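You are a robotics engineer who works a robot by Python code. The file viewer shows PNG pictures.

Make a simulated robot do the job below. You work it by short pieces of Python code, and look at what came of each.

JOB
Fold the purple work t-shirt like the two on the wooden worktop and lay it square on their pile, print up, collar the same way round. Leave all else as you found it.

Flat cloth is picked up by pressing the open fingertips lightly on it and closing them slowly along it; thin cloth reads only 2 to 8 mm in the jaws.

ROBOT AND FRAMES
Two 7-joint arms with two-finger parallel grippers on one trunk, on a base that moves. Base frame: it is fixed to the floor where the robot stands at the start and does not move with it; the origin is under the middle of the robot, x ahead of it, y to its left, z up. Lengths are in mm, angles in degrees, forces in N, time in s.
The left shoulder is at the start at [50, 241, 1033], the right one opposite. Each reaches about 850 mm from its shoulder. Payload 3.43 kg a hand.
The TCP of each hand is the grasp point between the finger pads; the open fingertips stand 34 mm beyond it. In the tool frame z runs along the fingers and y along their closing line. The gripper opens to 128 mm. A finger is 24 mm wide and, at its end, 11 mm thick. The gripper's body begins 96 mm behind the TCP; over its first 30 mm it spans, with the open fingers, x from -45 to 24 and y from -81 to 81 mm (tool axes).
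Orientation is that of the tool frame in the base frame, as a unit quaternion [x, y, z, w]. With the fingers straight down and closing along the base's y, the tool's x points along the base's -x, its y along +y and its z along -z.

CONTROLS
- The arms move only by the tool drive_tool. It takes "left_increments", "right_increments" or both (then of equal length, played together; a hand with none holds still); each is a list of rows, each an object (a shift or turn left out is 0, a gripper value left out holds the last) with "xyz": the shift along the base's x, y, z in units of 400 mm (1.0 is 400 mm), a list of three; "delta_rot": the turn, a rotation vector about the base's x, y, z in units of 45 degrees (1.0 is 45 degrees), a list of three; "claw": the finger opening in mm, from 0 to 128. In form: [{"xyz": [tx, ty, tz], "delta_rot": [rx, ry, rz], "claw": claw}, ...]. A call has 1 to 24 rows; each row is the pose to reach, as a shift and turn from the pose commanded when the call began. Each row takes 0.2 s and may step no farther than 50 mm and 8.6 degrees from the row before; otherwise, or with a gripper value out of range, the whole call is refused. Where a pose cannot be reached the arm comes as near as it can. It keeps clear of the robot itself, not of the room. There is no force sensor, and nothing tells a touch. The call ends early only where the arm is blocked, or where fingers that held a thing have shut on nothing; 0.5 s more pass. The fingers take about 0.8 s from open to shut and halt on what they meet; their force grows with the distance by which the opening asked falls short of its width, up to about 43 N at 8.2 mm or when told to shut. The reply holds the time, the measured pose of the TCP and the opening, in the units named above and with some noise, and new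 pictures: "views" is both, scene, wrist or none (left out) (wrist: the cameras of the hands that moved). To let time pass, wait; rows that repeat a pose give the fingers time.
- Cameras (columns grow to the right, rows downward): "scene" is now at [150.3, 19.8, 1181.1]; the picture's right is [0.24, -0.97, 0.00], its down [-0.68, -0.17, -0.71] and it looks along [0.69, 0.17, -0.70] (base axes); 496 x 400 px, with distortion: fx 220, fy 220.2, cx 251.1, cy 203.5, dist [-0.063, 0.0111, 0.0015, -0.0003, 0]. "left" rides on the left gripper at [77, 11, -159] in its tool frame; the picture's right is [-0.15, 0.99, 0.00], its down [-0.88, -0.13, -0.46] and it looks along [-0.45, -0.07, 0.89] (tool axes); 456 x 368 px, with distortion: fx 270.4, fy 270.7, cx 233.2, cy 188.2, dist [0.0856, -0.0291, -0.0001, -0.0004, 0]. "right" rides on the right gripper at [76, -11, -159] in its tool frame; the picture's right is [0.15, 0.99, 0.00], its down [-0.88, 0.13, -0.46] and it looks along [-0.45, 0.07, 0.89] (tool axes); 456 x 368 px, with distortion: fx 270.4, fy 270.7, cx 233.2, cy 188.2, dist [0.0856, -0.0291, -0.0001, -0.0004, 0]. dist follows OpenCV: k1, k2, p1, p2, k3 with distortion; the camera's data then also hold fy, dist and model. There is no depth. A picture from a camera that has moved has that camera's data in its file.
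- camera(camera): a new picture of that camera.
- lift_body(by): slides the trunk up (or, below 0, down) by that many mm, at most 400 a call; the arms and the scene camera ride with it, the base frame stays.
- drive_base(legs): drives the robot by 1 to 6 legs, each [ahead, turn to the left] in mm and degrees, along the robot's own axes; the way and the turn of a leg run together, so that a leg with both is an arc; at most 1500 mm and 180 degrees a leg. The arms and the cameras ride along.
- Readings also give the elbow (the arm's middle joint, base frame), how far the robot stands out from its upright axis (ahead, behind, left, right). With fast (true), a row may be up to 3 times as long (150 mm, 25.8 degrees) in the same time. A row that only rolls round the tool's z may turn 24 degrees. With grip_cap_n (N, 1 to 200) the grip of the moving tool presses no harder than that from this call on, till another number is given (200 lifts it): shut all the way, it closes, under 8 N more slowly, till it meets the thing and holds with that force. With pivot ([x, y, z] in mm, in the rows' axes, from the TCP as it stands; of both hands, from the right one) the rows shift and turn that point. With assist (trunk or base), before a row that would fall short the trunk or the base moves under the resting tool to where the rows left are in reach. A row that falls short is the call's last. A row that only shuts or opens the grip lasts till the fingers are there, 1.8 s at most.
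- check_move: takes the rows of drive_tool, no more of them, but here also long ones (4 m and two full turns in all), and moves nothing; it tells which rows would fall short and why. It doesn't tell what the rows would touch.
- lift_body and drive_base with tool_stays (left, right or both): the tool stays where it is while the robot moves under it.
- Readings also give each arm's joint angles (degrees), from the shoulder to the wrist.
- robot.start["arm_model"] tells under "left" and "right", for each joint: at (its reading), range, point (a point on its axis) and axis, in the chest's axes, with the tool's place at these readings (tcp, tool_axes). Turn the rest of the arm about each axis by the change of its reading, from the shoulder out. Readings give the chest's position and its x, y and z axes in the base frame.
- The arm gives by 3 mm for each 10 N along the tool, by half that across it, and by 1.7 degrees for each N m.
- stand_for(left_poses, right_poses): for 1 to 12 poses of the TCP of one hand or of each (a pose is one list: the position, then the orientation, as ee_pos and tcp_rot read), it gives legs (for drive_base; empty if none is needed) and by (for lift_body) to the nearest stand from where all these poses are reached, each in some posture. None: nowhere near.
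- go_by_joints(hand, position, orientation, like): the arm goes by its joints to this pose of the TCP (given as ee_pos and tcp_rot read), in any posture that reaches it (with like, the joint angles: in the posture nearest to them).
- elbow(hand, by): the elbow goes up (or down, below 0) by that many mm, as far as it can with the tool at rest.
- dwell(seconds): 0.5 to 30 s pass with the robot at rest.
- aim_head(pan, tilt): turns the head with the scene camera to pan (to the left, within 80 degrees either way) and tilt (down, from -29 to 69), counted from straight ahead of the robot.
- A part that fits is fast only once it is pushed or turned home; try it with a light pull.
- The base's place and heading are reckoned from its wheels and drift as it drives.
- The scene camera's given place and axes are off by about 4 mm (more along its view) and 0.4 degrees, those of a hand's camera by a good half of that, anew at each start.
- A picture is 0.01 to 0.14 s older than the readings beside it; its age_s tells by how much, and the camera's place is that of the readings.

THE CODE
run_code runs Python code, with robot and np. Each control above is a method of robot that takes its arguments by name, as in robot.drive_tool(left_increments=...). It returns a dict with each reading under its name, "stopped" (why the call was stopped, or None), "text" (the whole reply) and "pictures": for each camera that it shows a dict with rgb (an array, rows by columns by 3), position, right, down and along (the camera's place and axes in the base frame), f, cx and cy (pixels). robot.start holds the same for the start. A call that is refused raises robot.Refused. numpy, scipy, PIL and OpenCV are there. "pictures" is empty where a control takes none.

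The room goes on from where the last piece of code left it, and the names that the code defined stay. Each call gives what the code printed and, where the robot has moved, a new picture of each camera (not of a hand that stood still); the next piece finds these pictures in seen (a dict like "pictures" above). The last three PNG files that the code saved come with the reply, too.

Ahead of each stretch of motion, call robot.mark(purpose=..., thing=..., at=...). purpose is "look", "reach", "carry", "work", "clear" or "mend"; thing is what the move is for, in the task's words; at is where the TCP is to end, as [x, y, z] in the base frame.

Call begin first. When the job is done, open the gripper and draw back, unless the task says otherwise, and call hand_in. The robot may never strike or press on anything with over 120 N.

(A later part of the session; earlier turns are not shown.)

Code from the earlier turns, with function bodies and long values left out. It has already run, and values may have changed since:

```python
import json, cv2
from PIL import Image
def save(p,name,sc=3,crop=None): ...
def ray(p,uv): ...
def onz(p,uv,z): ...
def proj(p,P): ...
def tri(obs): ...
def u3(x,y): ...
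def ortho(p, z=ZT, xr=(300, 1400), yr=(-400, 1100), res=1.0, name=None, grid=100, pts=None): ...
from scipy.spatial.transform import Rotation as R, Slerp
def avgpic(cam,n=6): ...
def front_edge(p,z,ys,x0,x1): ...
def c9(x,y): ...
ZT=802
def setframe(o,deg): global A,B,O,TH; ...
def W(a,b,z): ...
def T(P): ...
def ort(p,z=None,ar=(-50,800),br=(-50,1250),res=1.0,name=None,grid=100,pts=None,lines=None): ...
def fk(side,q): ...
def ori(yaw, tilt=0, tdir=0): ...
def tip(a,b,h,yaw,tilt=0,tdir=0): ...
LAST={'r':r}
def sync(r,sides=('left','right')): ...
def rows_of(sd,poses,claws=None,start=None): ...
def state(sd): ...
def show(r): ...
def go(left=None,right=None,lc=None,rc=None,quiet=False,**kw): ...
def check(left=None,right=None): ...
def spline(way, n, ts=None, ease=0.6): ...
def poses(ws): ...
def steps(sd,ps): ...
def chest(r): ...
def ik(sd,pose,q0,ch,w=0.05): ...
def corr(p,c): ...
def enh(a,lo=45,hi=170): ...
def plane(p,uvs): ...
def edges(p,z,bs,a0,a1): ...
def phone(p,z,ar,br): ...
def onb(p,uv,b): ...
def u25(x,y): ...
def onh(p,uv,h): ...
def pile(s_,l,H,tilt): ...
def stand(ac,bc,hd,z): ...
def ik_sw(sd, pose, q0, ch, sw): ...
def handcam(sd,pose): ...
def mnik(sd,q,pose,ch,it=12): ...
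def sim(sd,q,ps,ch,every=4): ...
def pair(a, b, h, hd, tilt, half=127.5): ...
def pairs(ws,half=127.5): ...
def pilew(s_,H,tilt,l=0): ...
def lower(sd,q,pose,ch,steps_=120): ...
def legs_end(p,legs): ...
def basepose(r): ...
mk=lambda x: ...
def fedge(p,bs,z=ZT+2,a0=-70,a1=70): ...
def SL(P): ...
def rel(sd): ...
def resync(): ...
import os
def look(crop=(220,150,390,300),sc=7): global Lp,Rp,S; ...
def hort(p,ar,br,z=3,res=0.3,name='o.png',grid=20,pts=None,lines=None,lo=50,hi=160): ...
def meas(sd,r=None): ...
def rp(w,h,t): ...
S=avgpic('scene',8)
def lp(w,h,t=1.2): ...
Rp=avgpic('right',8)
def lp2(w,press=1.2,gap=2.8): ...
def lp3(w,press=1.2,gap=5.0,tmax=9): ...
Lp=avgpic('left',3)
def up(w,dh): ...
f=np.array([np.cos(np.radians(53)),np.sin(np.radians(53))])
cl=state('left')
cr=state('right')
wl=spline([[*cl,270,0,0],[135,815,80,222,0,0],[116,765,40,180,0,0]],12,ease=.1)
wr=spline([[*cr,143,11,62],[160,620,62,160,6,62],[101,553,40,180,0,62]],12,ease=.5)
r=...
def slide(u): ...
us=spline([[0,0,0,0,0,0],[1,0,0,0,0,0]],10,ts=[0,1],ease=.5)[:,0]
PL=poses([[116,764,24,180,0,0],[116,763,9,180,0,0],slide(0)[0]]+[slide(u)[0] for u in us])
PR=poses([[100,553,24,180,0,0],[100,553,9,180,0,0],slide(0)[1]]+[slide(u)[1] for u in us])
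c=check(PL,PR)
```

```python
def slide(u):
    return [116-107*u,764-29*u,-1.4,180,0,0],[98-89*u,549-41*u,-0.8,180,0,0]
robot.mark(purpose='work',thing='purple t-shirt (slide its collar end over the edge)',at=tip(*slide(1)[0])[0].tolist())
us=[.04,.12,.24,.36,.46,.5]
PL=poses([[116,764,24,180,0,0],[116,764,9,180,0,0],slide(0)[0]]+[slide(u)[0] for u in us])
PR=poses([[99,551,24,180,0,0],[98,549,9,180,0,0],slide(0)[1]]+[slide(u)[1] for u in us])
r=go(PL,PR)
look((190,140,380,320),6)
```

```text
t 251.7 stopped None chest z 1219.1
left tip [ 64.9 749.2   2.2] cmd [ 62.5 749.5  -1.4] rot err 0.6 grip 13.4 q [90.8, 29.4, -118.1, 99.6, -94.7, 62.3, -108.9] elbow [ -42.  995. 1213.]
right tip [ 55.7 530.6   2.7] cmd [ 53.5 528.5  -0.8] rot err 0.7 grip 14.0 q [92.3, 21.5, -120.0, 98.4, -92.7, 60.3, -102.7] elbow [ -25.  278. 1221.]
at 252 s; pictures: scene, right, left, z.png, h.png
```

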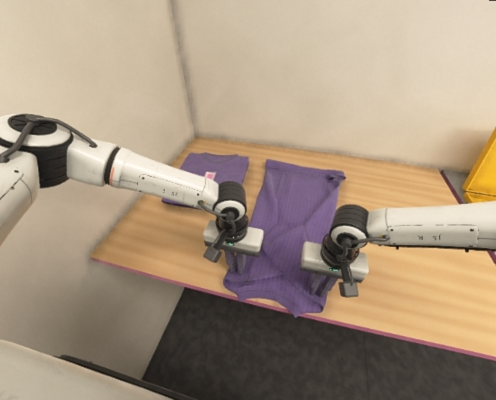

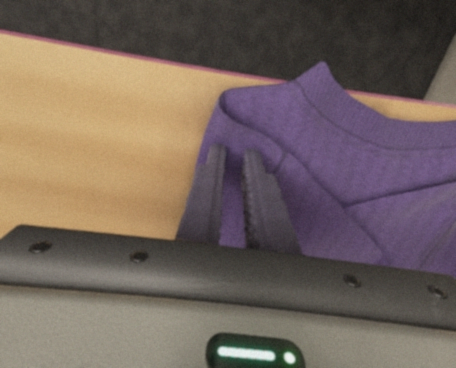

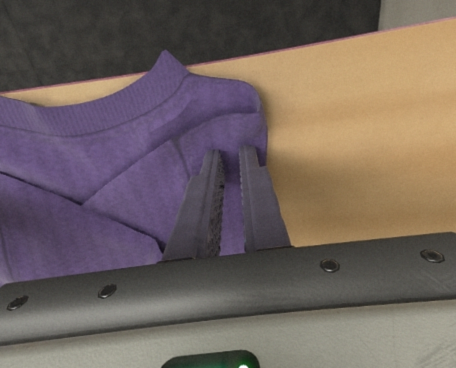

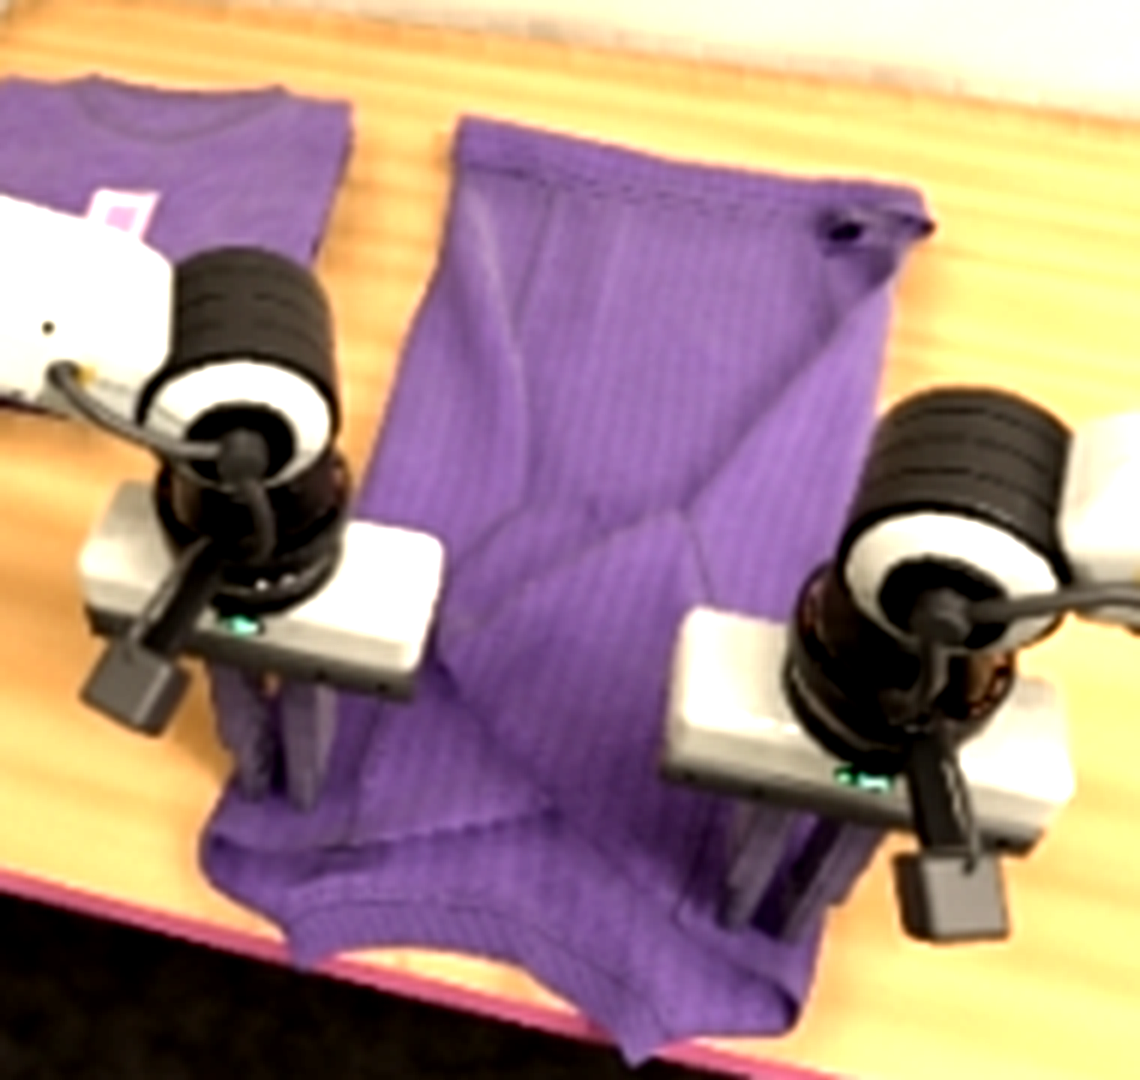

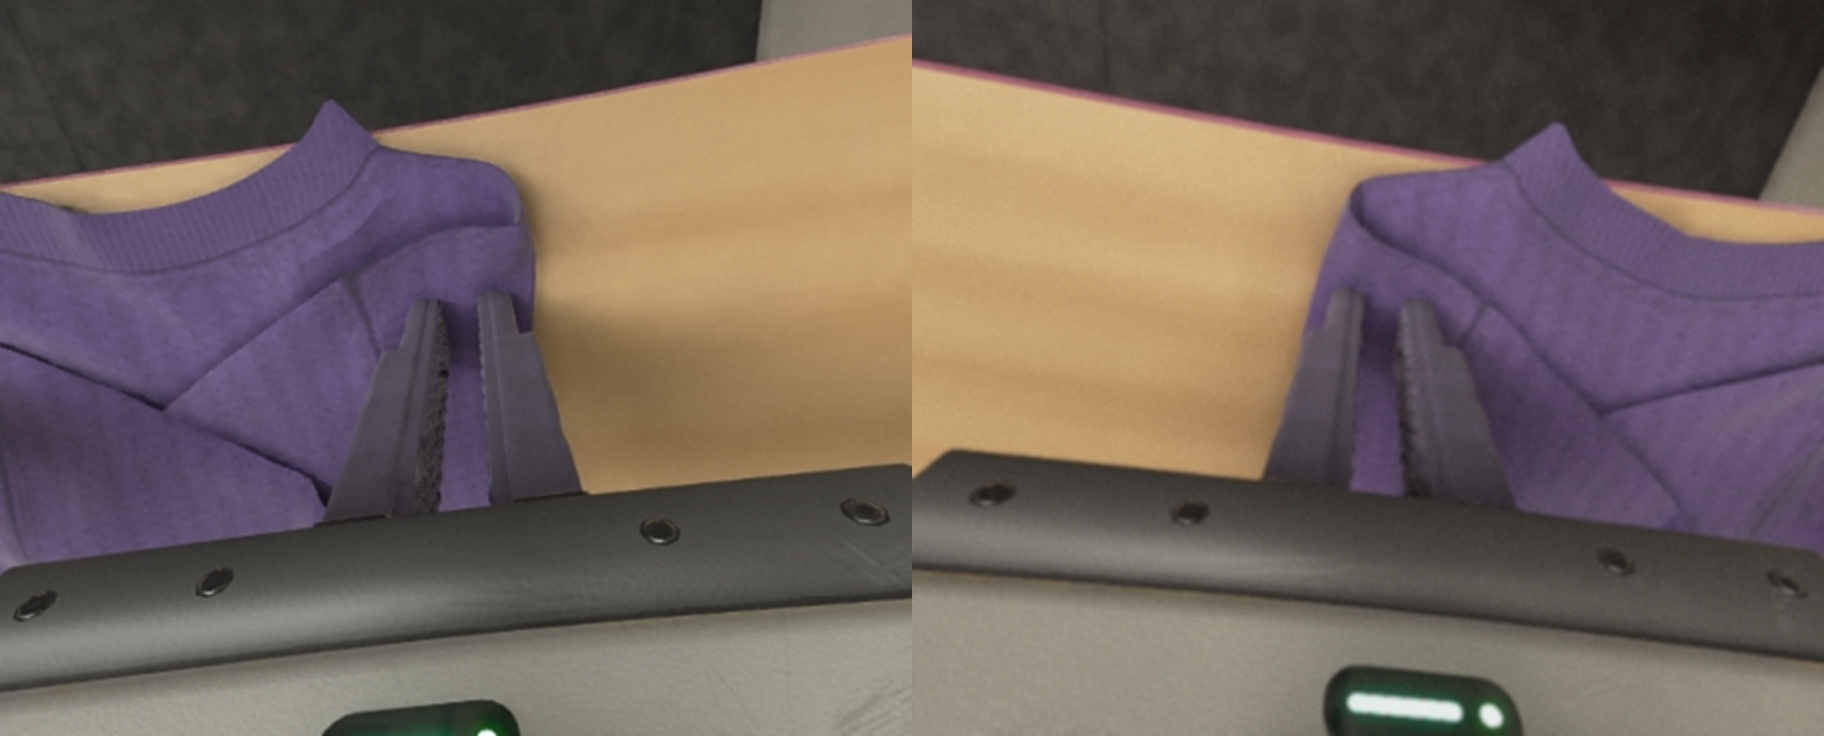

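```python
us=[.55,.66,.78,.9,.98,1.02]
PL=poses([slide(u)[0] for u in us]);PR=poses([slide(u)[1] for u in us])
r=go(PL,PR,quiet=True)
robot.mark(purpose='clear',thing='shoulders of the purple t-shirt',at=tip(30,740,60,180)[0].tolist())
a_,b_=slide(1.02)
PL=poses([[a_[0]+da,a_[1],h,180,0,0] for da,h in [(1,8),(4,28),(14,52)]]);PR=poses([[b_[0]+da,b_[1],h,180,0,0] for da,h in [(1,8),(4,28),(14,52)]])
r=go(PL,PR)
look((190,140,380,340),5.5)
ort(S,z=ZT+4,ar=(-100,660),br=(350,900),res=0.7,name='o.png',grid=50);
```

```text
t 254.7 stopped None chest z 1219.9
left tip [ 21.1 734.3  52.5] cmd [ 20.9 734.4  52. ] rot err 0.3 grip 13.6 q [96.8, 31.2, -116.2, 111.7, -92.9, 66.6, -100.4] elbow [ -47. 1002. 1243.]
right tip [ 21.4 507.6  52.3] cmd [ 21.2 507.2  52. ] rot err 0.4 grip 14.0 q [99.4, 28.5, -119.2, 111.3, -91.2, 63.8, -98.9] elbow [ -41.  243. 1256.]
at 256 s; pictures: scene, right, left, z.png, h.png, o.png
```

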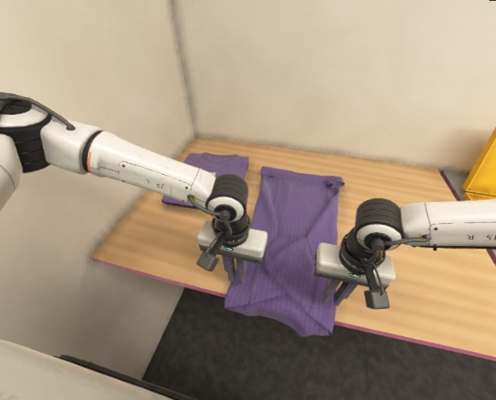

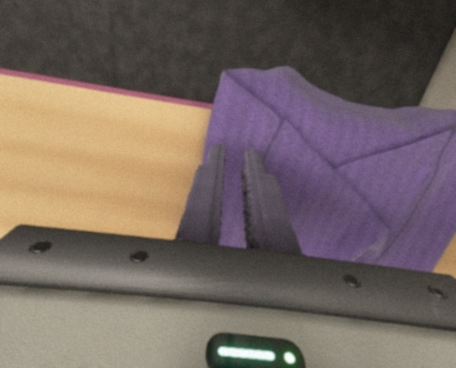

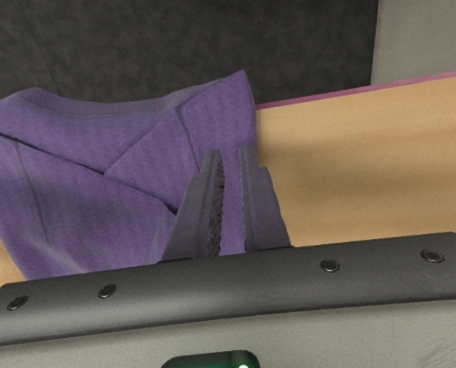

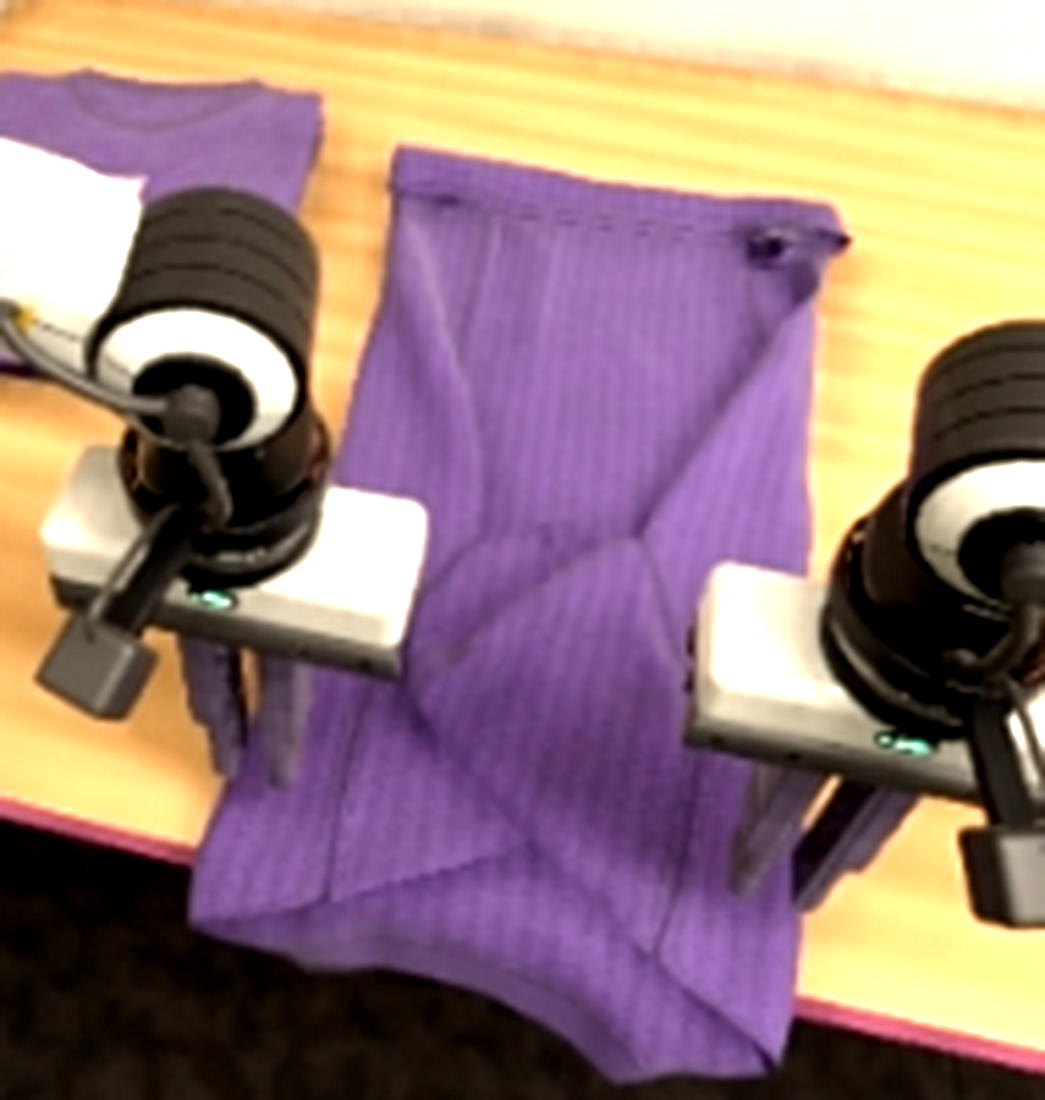

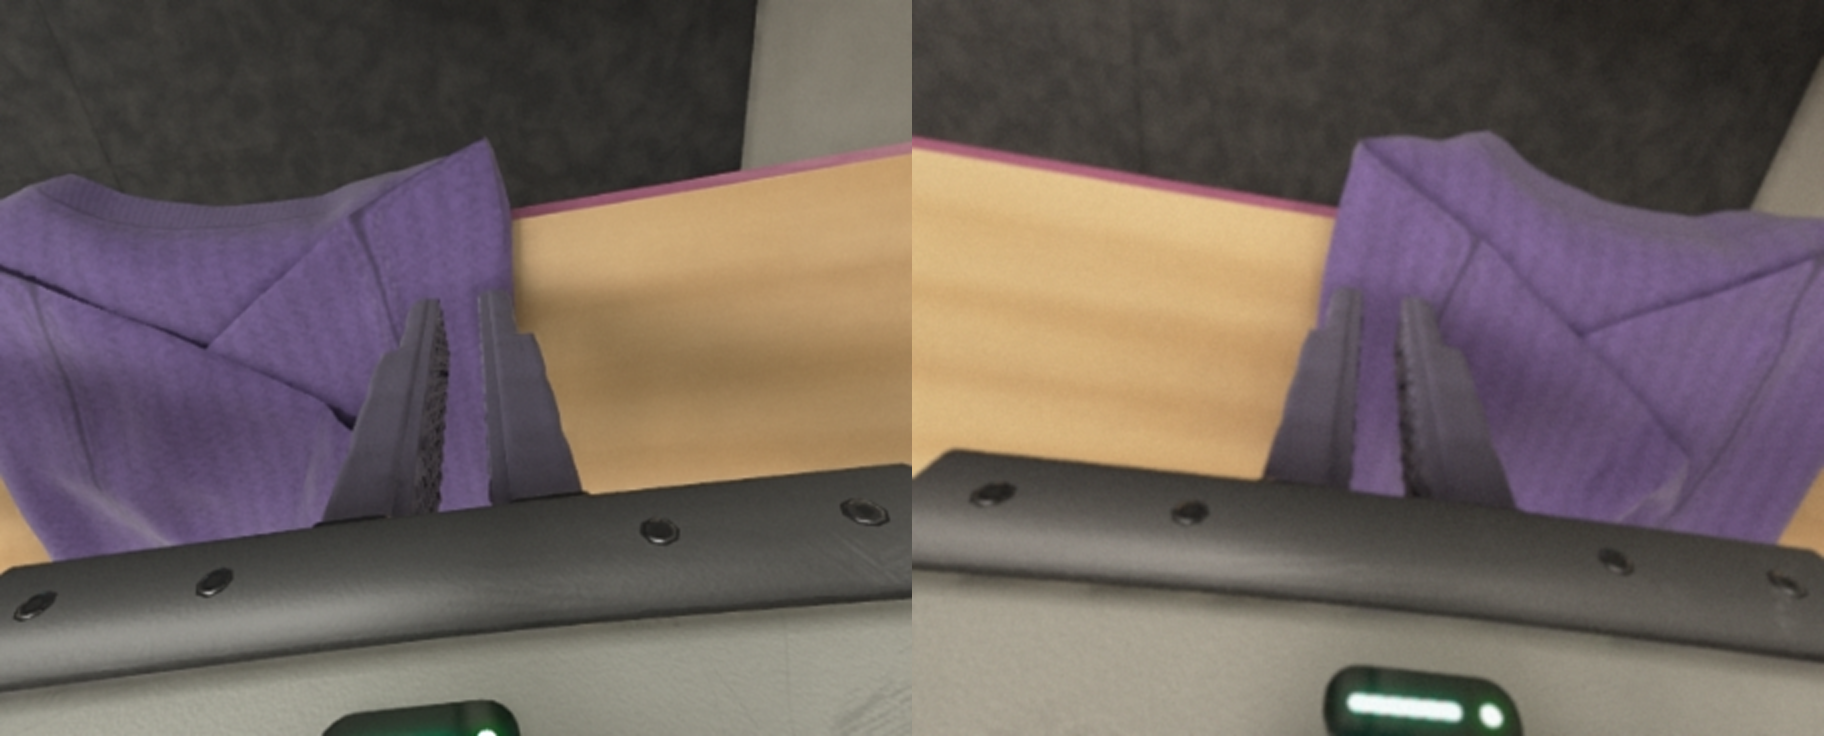

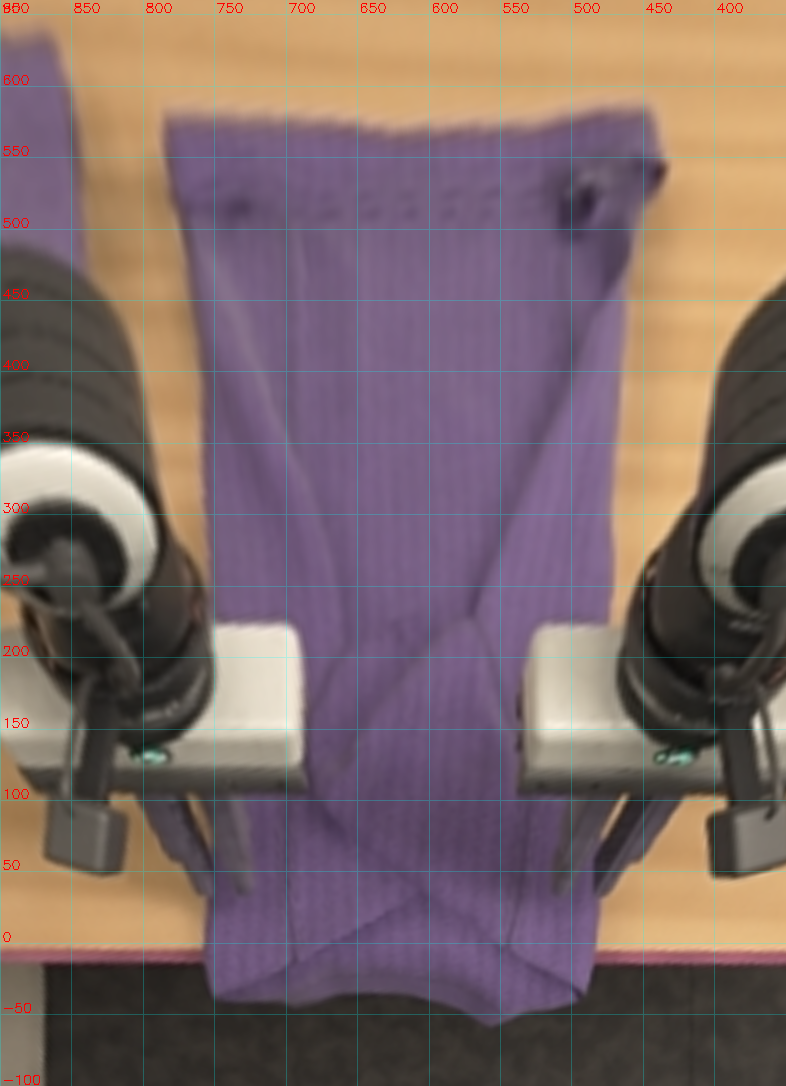

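```python
names=['L1','R1','L2','R2','L3','R3','L4','R4','L5','R5','La','Ra']
ims=[]
for n in names:
    a=globals()[n]['rgb'].copy();a=cv2.resize(a,(456,368));cv2.putText(a,n,(5,20),0,.7,(255,0,0),2);ims.append(a)
Image.fromarray(np.vstack([np.hstack(ims[i:i+4]) for i in (0,4,8)])).save('m.png')
print({k:v for k,v in robot.start.items() if k not in ('pictures','text','arm_model')})
```

```text
{'stopped': None, 'time_s': 0.0, 'left_ee_pos': [464.2, 241.1, 998.9], 'left_tcp_rot': [-0.002, 1.0, -0.001, -0.001], 'left_grip_width': 128.0, 'left_joint angles': [130.9, 41.8, -111.9, 89.7, -60.5, 97.3, -135.9], 'left_elbow': [239.0, 434.0, 1186.9], 'right_ee_pos': [435.3, -66.2, 991.2], 'right_tcp_rot': [0.0, 1.0, 0.0, 0.0], 'right_grip_width': 128.0, 'right_joint angles': [120.5, 21.1, -95.1, 88.4, -61.7, 96.8, -112.3], 'right_elbow': [306.0, -334.0, 1182.0], 'trunk travel left (down, up)': [-205.0, 196.0], 'robot x, y, heading': [-1.9, -3.2, 0.1], 'stands out': [510.0, 280.0, 510.0, 400.0], 'chest position': [0.0, 0.0, 1033.4], 'chest axes': [[1.0, 0.0, 0.0], [0.0, 1.0, 0.0], [0.0, 0.0, 1.0]], 'head pan, tilt': [13.8, 44.5]}
at 256 s; pictures: m.png
```

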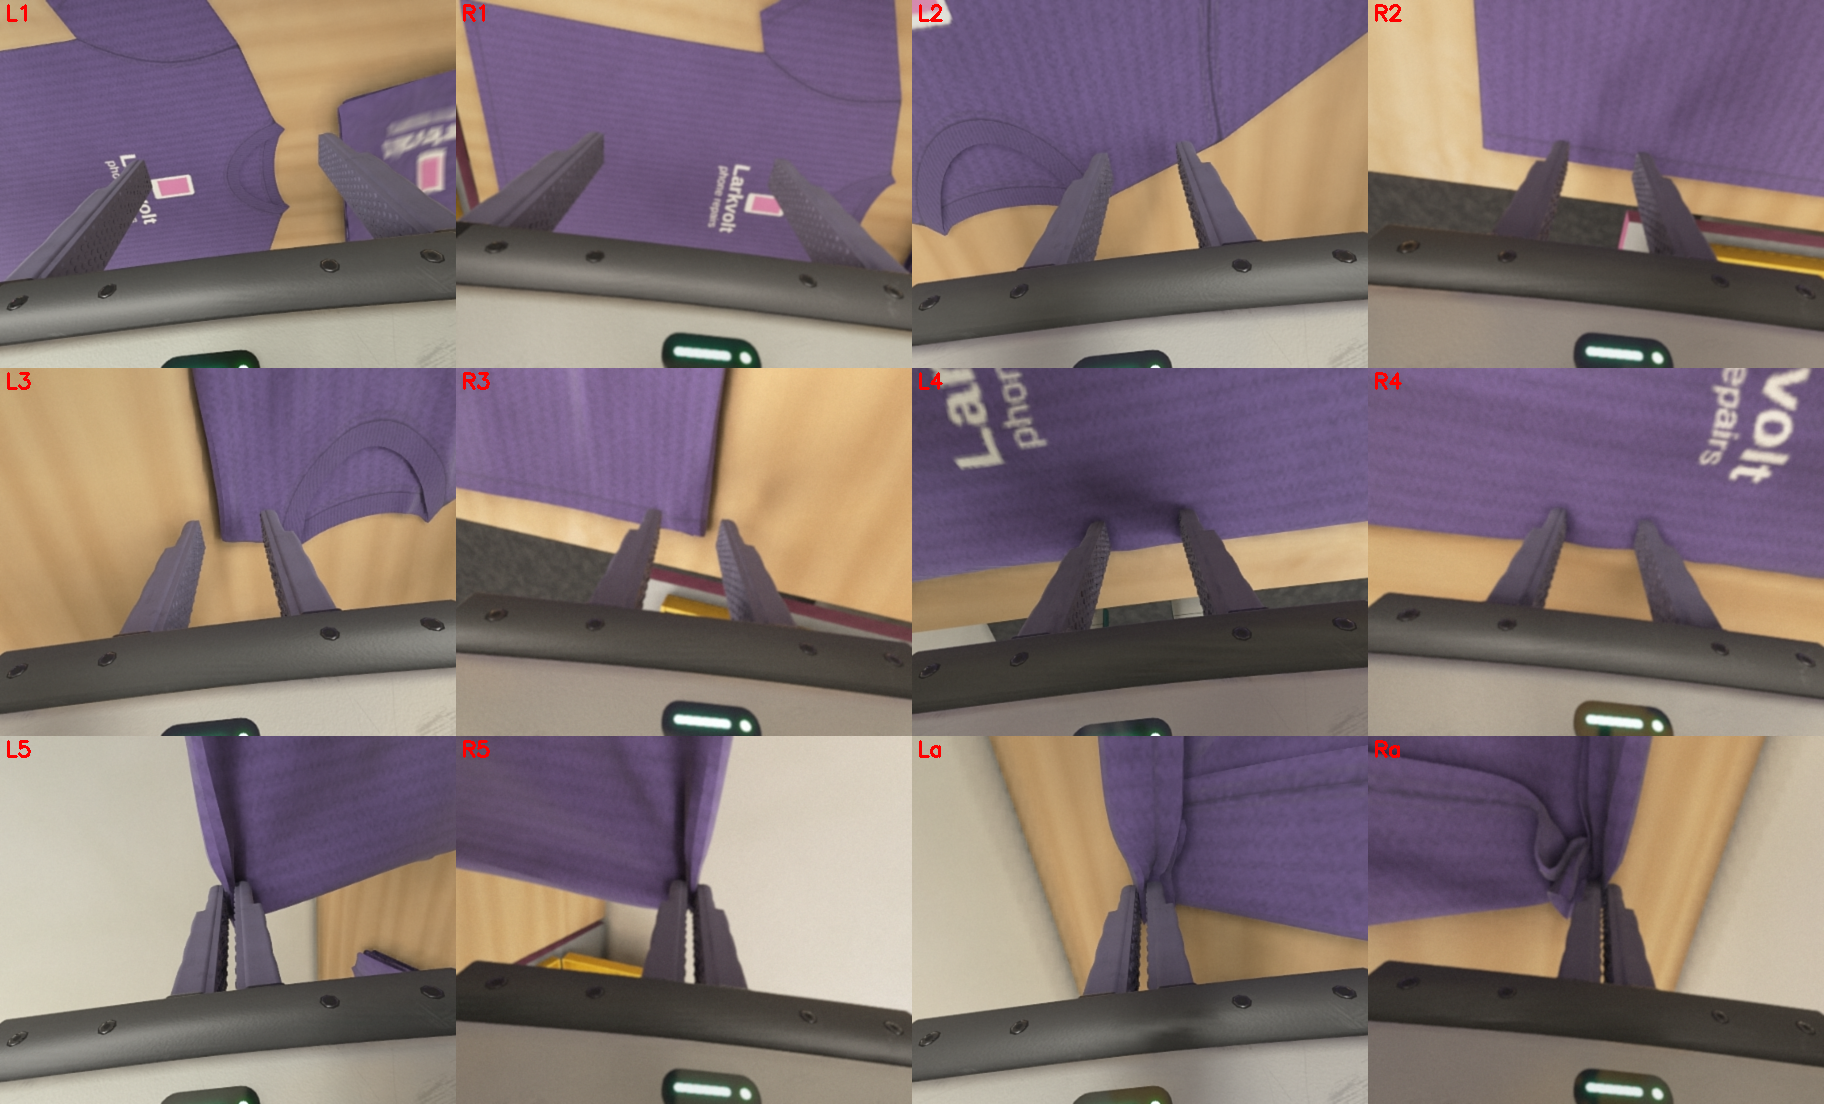

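```python
c0,Rc=chest(LAST['r'])
def probe(x,z,ang,y=0):
    # right hand, fingers horizontal, pointing left and back by ang; tool x (camera) up
    zt=Rc@np.array([-np.sin(np.radians(ang)),np.cos(np.radians(ang)),0]);xt=np.array([0,0,1.]);
    xt=Rc@np.array([np.cos(np.radians(ang)),np.sin(np.radians(ang)),0])
    o=R.from_matrix(np.stack([xt,np.cross(zt,xt),zt],1))
    P=c0+Rc@np.array([x,y,0]);P[2]=z
    return (P-34*zt,o)
for ang in (30,):
  for z in (790,):
    for x in (160,120,90,60,30,0,-30):
        mid=probe(300,z+40,ang,-100)
        c=robot.check_move(right_increments=rows_of('right',[mid,probe(220,z,ang),probe(x,z,ang)]))
        print(ang,z,x,c['text'][:260])
```

```text
30 790 160 every row is in reach
30 790 120 every row is in reach
30 790 90 right hand would fall short: row 3 (row 3: the arm would meet the robot's body; short by 27.0 mm and 0.0 degrees; no clear posture reaches the last pose from here; it does with the base -100.0 mm ahead and 0.0 to the left; with assist the robot looks for a pla
30 790 60 right hand would fall short: row 3 (row 3: the arm would meet the robot's body; short by 58.0 mm and 0.0 degrees; no clear posture reaches the last pose from here; it does with the base -100.0 mm ahead and 0.0 to the left; with assist the robot looks for a pla
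30 790 30 right hand would fall short: row 3 (row 3: the arm would meet the robot's body; short by 88.0 mm and 0.0 degrees; no clear posture reaches the last pose from here; it does with the base -100.0 mm ahead and 0.0 to the left; with assist the robot looks for a pla
30 790 0 right hand would fall short: row 3 (row 3: the arm would meet the robot's body; short by 117.0 mm and 0.0 degrees; no clear posture reaches the last pose from here; it does with the base -200.0 mm ahead and 0.0 to the left; with assist the robot looks for a pl
30 790 -30 right hand would fall short: row 3 (row 3: the arm would meet the robot's body; short by 147.0 mm and 0.0 degrees; no clear posture reaches the last pose from here; it does with the base -200.0 mm ahead and 0.0 to the left; with assist the robot looks for a pl
at 256 s; pictures: scene
```

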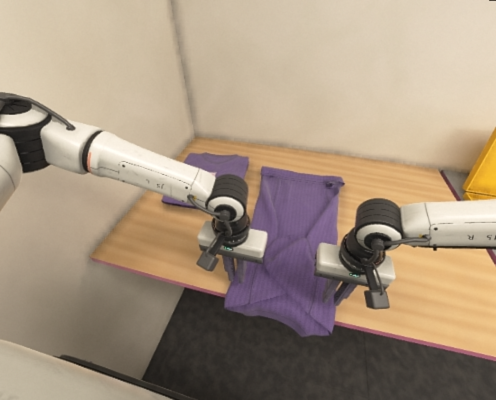

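```python
import re
def front(z,y=0,ang=30):
    c=robot.check_move(right_increments=rows_of('right',[probe(300,z+40,ang,-100+y),probe(220,z,ang,y),probe(-60,z,ang,y)]))
    m=re.search(r'row (\d): ([^;]*); short by ([\d.]+)',c['text'])
    return (m.group(1),m.group(2)[-22:],float(m.group(3))-60) if m else c['text'][:40]
for z in (900,860,830,800,770,740,700):
    print(z,[front(z,y) for y in (0,-80)])
```

```text
900 [('3', " meet the robot's body", 116.0), ('3', " meet the robot's body", 117.0)]
860 [('3', " meet the robot's body", 116.0), ('3', " meet the robot's body", 117.0)]
830 [('3', " meet the robot's body", 116.0), ('3', " meet the robot's body", 117.0)]
800 [('3', " meet the robot's body", 116.0), ('3', " meet the robot's body", 117.0)]
770 [('3', " meet the robot's body", 116.0), ('3', " meet the robot's body", 117.0)]
740 [('3', " meet the robot's body", 116.0), ('3', " meet the robot's body", 117.0)]
700 [('1', '(1 is at the shoulder)', -19.0), ('1', '(1 is at the shoulder)', -6.0)]
at 256 s; pictures: scene
```

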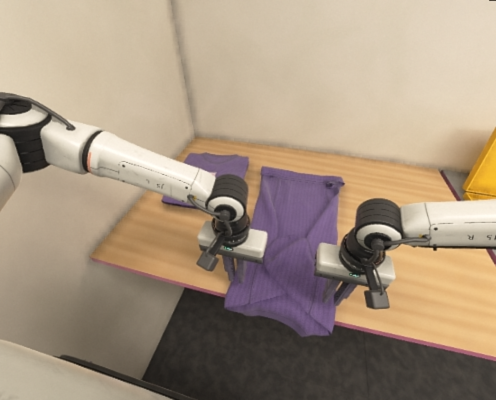

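```python
robot.mark(purpose='mend',thing='hem of the purple t-shirt',at=tip(525,480,55,180,14)[0].tolist())
bp=basepose(LAST['r']);print(bp)
r=robot.drive_base(legs=[[float(-143-bp[0]),0]]);LAST['r']=r;print(r['stopped'])
r=robot.dwell(seconds=0.5);LAST['r']=r;sync(r);print(basepose(r))
cl=state('left');cr=state('right')
wl=spline([[*cl,180,0,0],[520,735,60,180,15,0]],8);wr=spline([[*cr,180,0,0],[525,482,60,180,16,0]],8)
PL,PR=poses(wl),poses(wr);print(steps('left',PL),steps('right',PR))
c=check(PL,PR)
if 'fall short' not in c['text']:
    r=go(PL,PR,[44]*8,[44]*8)
    look((220,160,390,310),7)
```

```text
[-370.60527501  615.92042236    0.1138511 ]
None
[-137.53610633  615.80811073   -0.08229376]
(np.float64(42.29746475531423), np.float64(2.4720754456429046)) (np.float64(43.299006791610495), np.float64(2.6368804753524326))
every row is in reach
t 261.1 stopped None chest z 1219.2
left tip [519.7 735.2  59.7] cmd [520. 735.  60.] rot err 0.3 grip 44.4 q [88.8, 13.1, -109.5, 55.2, -90.4, 62.2, -135.2] elbow [ 218.  909. 1206.]
right tip [523.6 481.6  60.1] cmd [525. 482.  60.] rot err 0.3 grip 44.0 q [90.7, 14.2, -113.7, 56.1, -87.4, 59.2, -135.6] elbow [ 217.  316. 1215.]
at 261 s; pictures: scene, right, left, z.png, h.png
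```

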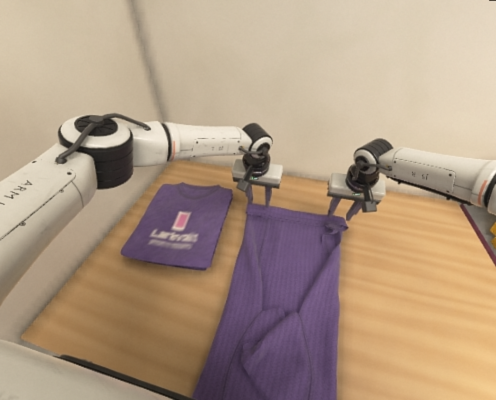

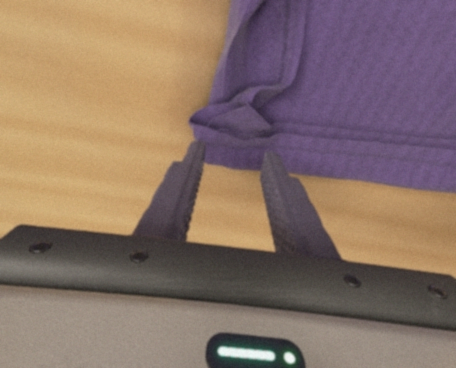

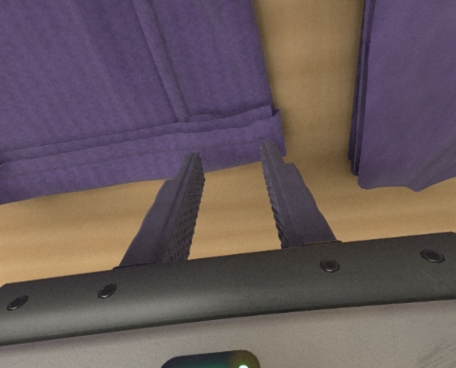

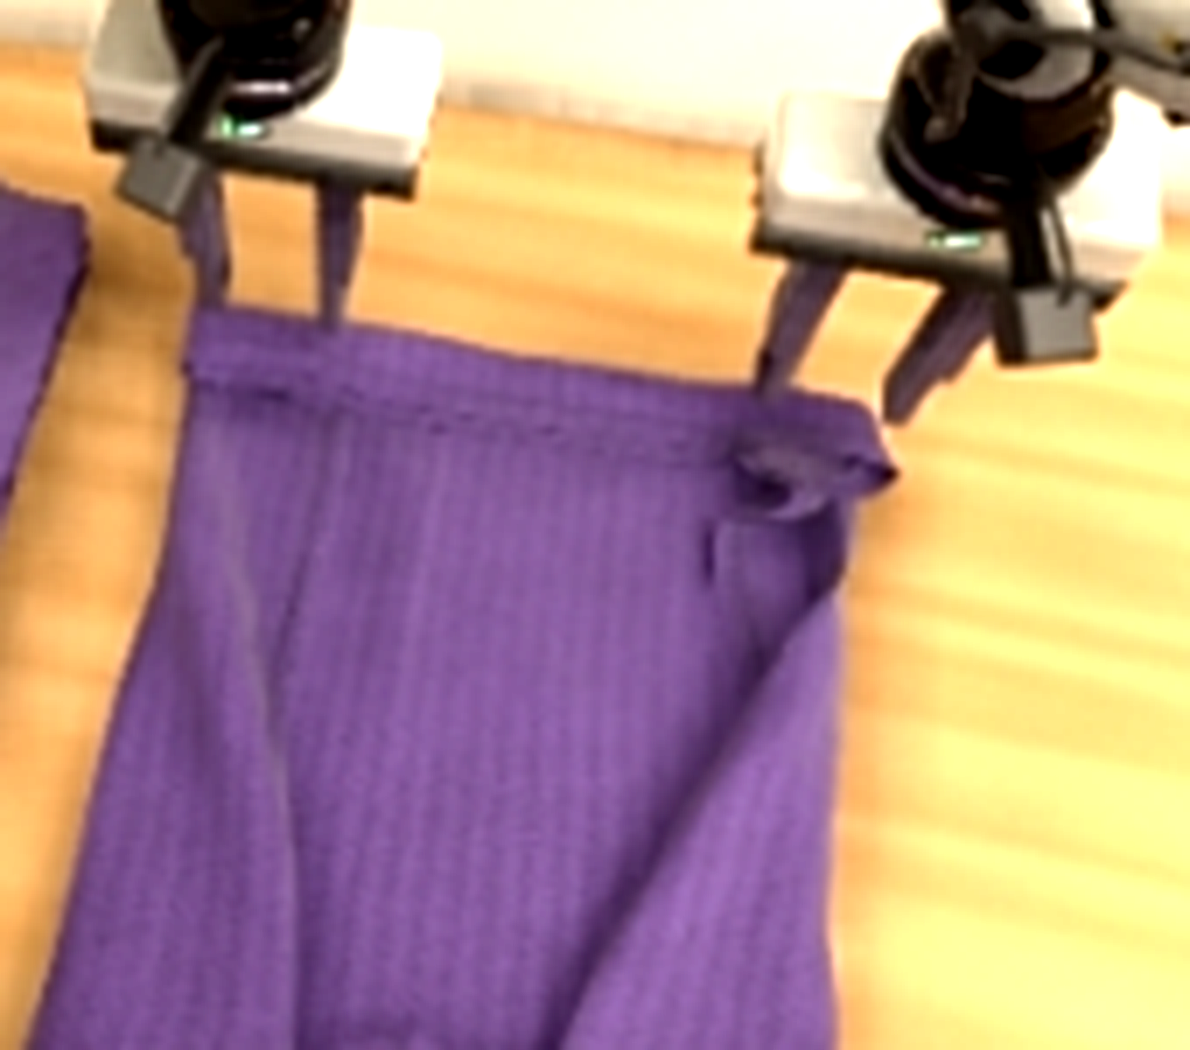

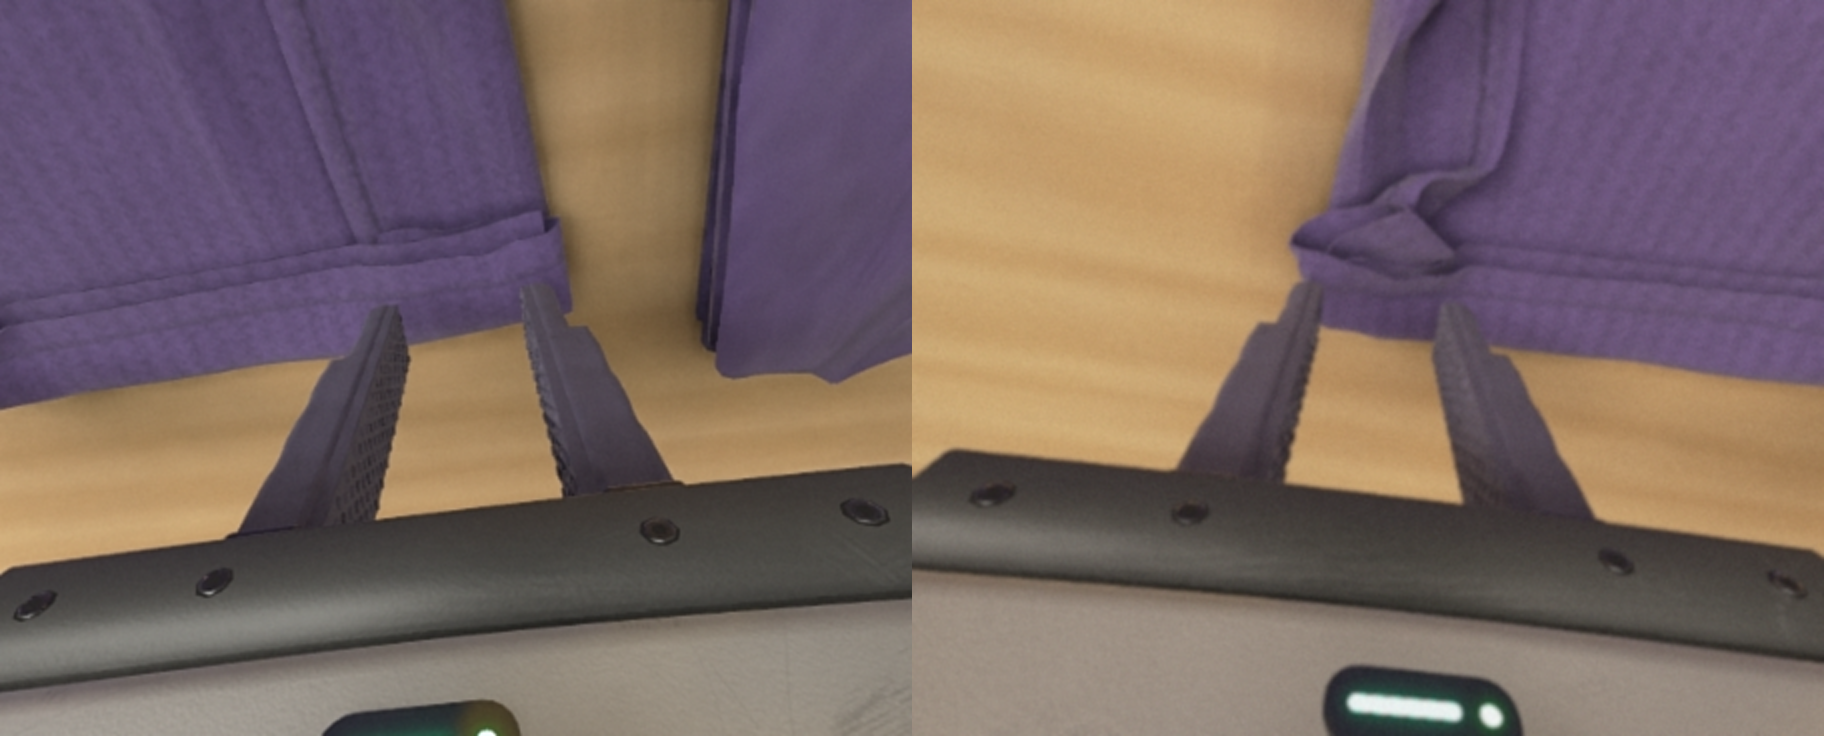

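```python
Lp=avgpic('left',8);Rp=avgpic('right',8);S=avgpic('scene',10)
b_=enh(Rp['rgb'][50:185,175:310],50,160)
Image.fromarray(cv2.resize(b_,None,fx=8,fy=8,interpolation=cv2.INTER_CUBIC)[::-1,::-1]).save('h.png')
hort(Lp,(400,620),(600,820),name='a1.png',res=0.27,z=10);hort(Rp,(400,620),(420,640),name='a2.png',res=0.27,z=10)
Image.fromarray(np.hstack([np.array(Image.open('a1.png')),np.array(Image.open('a2.png'))])).save('o.png')
os.remove('a1.png');os.remove('a2.png')
ort(S,z=ZT+4,ar=(0,660),br=(350,900),res=0.7,name='o2.png',grid=50);
def t2(sv,hv,hp):
    X,er=tri([(S,np.array([220+sv[0]/7-.5,160+sv[1]/7-.5])),(hp,np.array(hv,float))]);return (T(X)[0]-[0,0,ZT]).round(1),er
print('right tip of side fold',t2((897,473),(189.5,121),Rp))
print('flap corner',t2((735,462),(271,128),Rp))
print('left hem corner',t2((185,372),(279,109),Lp),t2((195,308),(286,155),Lp))
```

```text
right tip of side fold (array([507.2, 443.6,  34.4]), [array([0.2, 0.1]), array([0.7, 0.6])])
flap corner (array([514. , 511.3,  15. ]), [array([0.1, 0.2]), array([0.3, 0.8])])
left hem corner (array([497.8, 773.8,  27.5]), [array([-0.6, -0. ]), array([-2.4,  1. ])]) (array([547.2, 780.8,  21.4]), [array([-0.3,  0. ]), array([-1.1,  0.6])])
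at 261 s; pictures: h.png, o.png, o2.png
```

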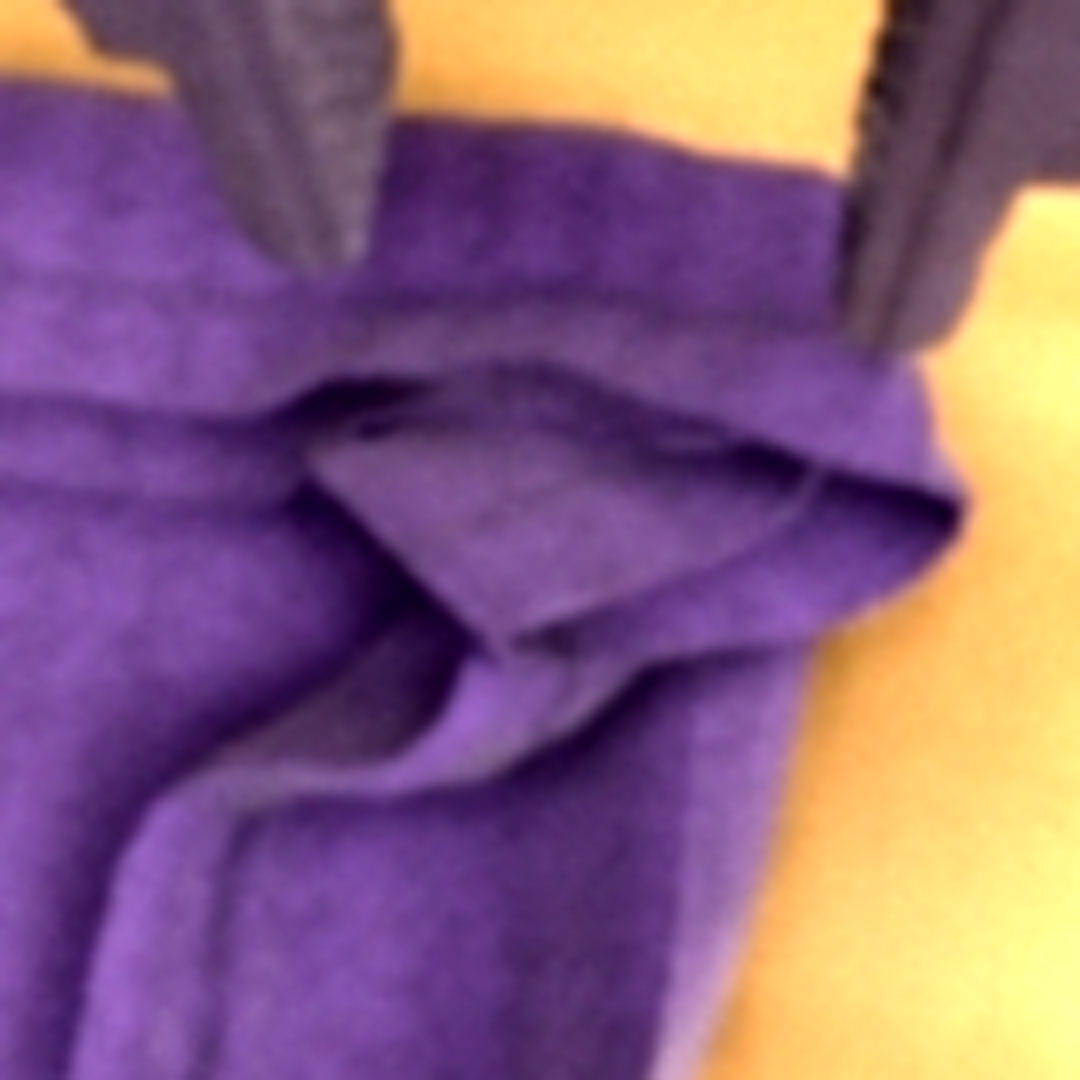

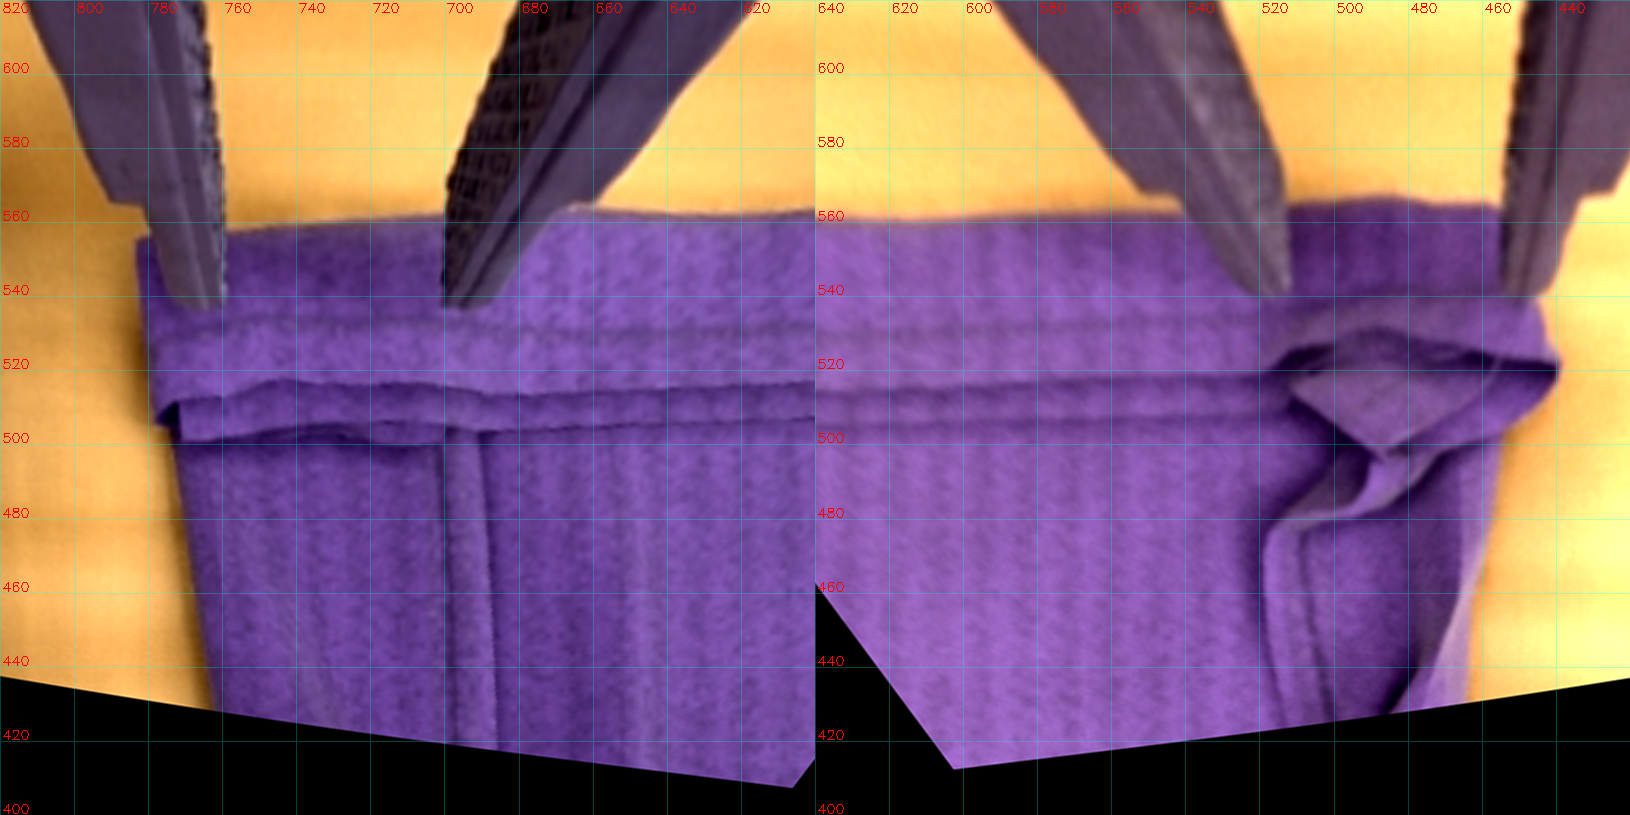

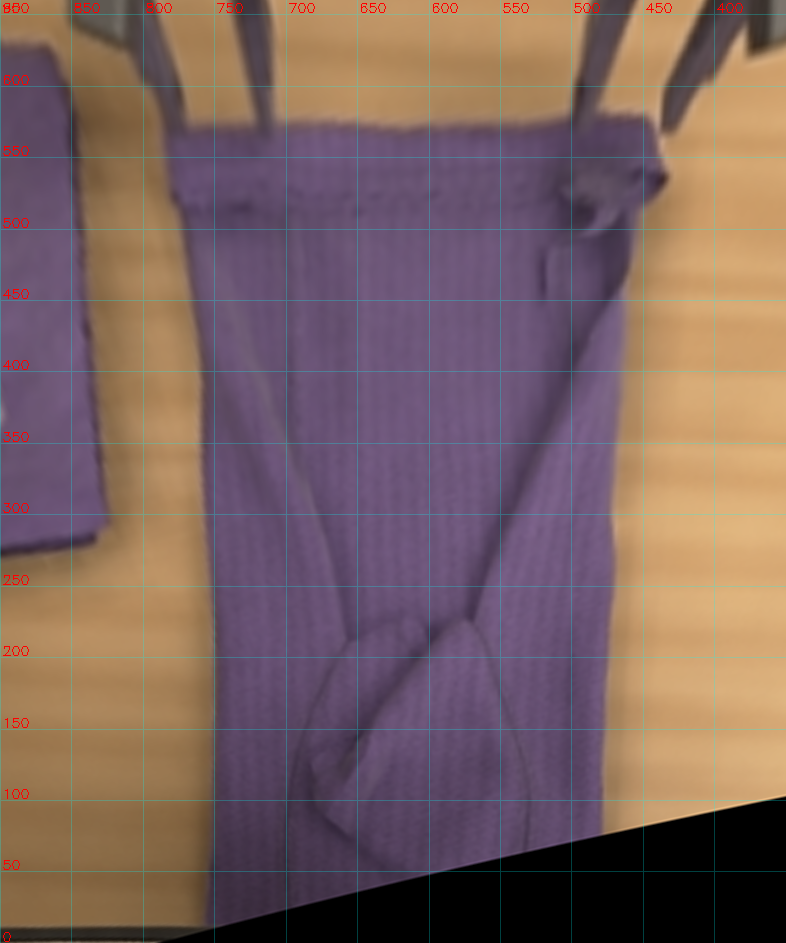

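```python
robot.mark(purpose='work',thing='hem of the purple t-shirt (wipe it flat)',at=tip(622,738,13,180,34)[0].tolist())
AL=[[508,737,52,14],[490,738,36,12],[478,738,21,11],[480,738,14.5,11],[495,738,13.5,12],[515,738,13.5,15],[535,738,15.5,18],[552,738,18,21]]
AR=[[508,485,52,15],[482,490,38,12],[464,492,22,10],[465,492,14.5,10],[484,493,13.5,11],[510,495,13.5,14],[534,497,15.5,18],[553,498,18,21]]
PL=poses([[a,b,h,180,t,0] for a,b,h,t in AL]);PR=poses([[a,b,h,180,t,0] for a,b,h,t in AR])
BL=[[568,738,18,24],[588,738,15.5,28],[608,738,14,32],[622,738,13.5,35]]
BR=[[569,500,18,24],[589,503,15.5,28],[609,506,14,32],[623,508,13.5,35]]
PL2=poses([[a,b,h,180,t,0] for a,b,h,t in BL]);PR2=poses([[a,b,h,180,t,0] for a,b,h,t in BR])
c=check(PL+PL2,PR+PR2)
if 'fall short' not in c['text']:
    r=go(PL,PR,[14]*8,[14]*8)
    look((220,160,390,310),7)
```

```text
every row is in reach
t 263.3 stopped None chest z 1219.4
left tip [552.  737.9  18.3] cmd [552. 738.  18.] rot err 0.5 grip 13.6 q [83.7, 9.3, -112.5, 46.9, -93.8, 53.0, -135.7] elbow [ 219.  889. 1178.]
right tip [551.5 498.9  18. ] cmd [553. 498.  18.] rot err 0.3 grip 14.0 q [84.3, 8.2, -114.4, 46.5, -92.1, 52.1, -135.0] elbow [ 219.  348. 1180.]
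at 264 s; pictures: scene, right, left, z.png, h.png
```

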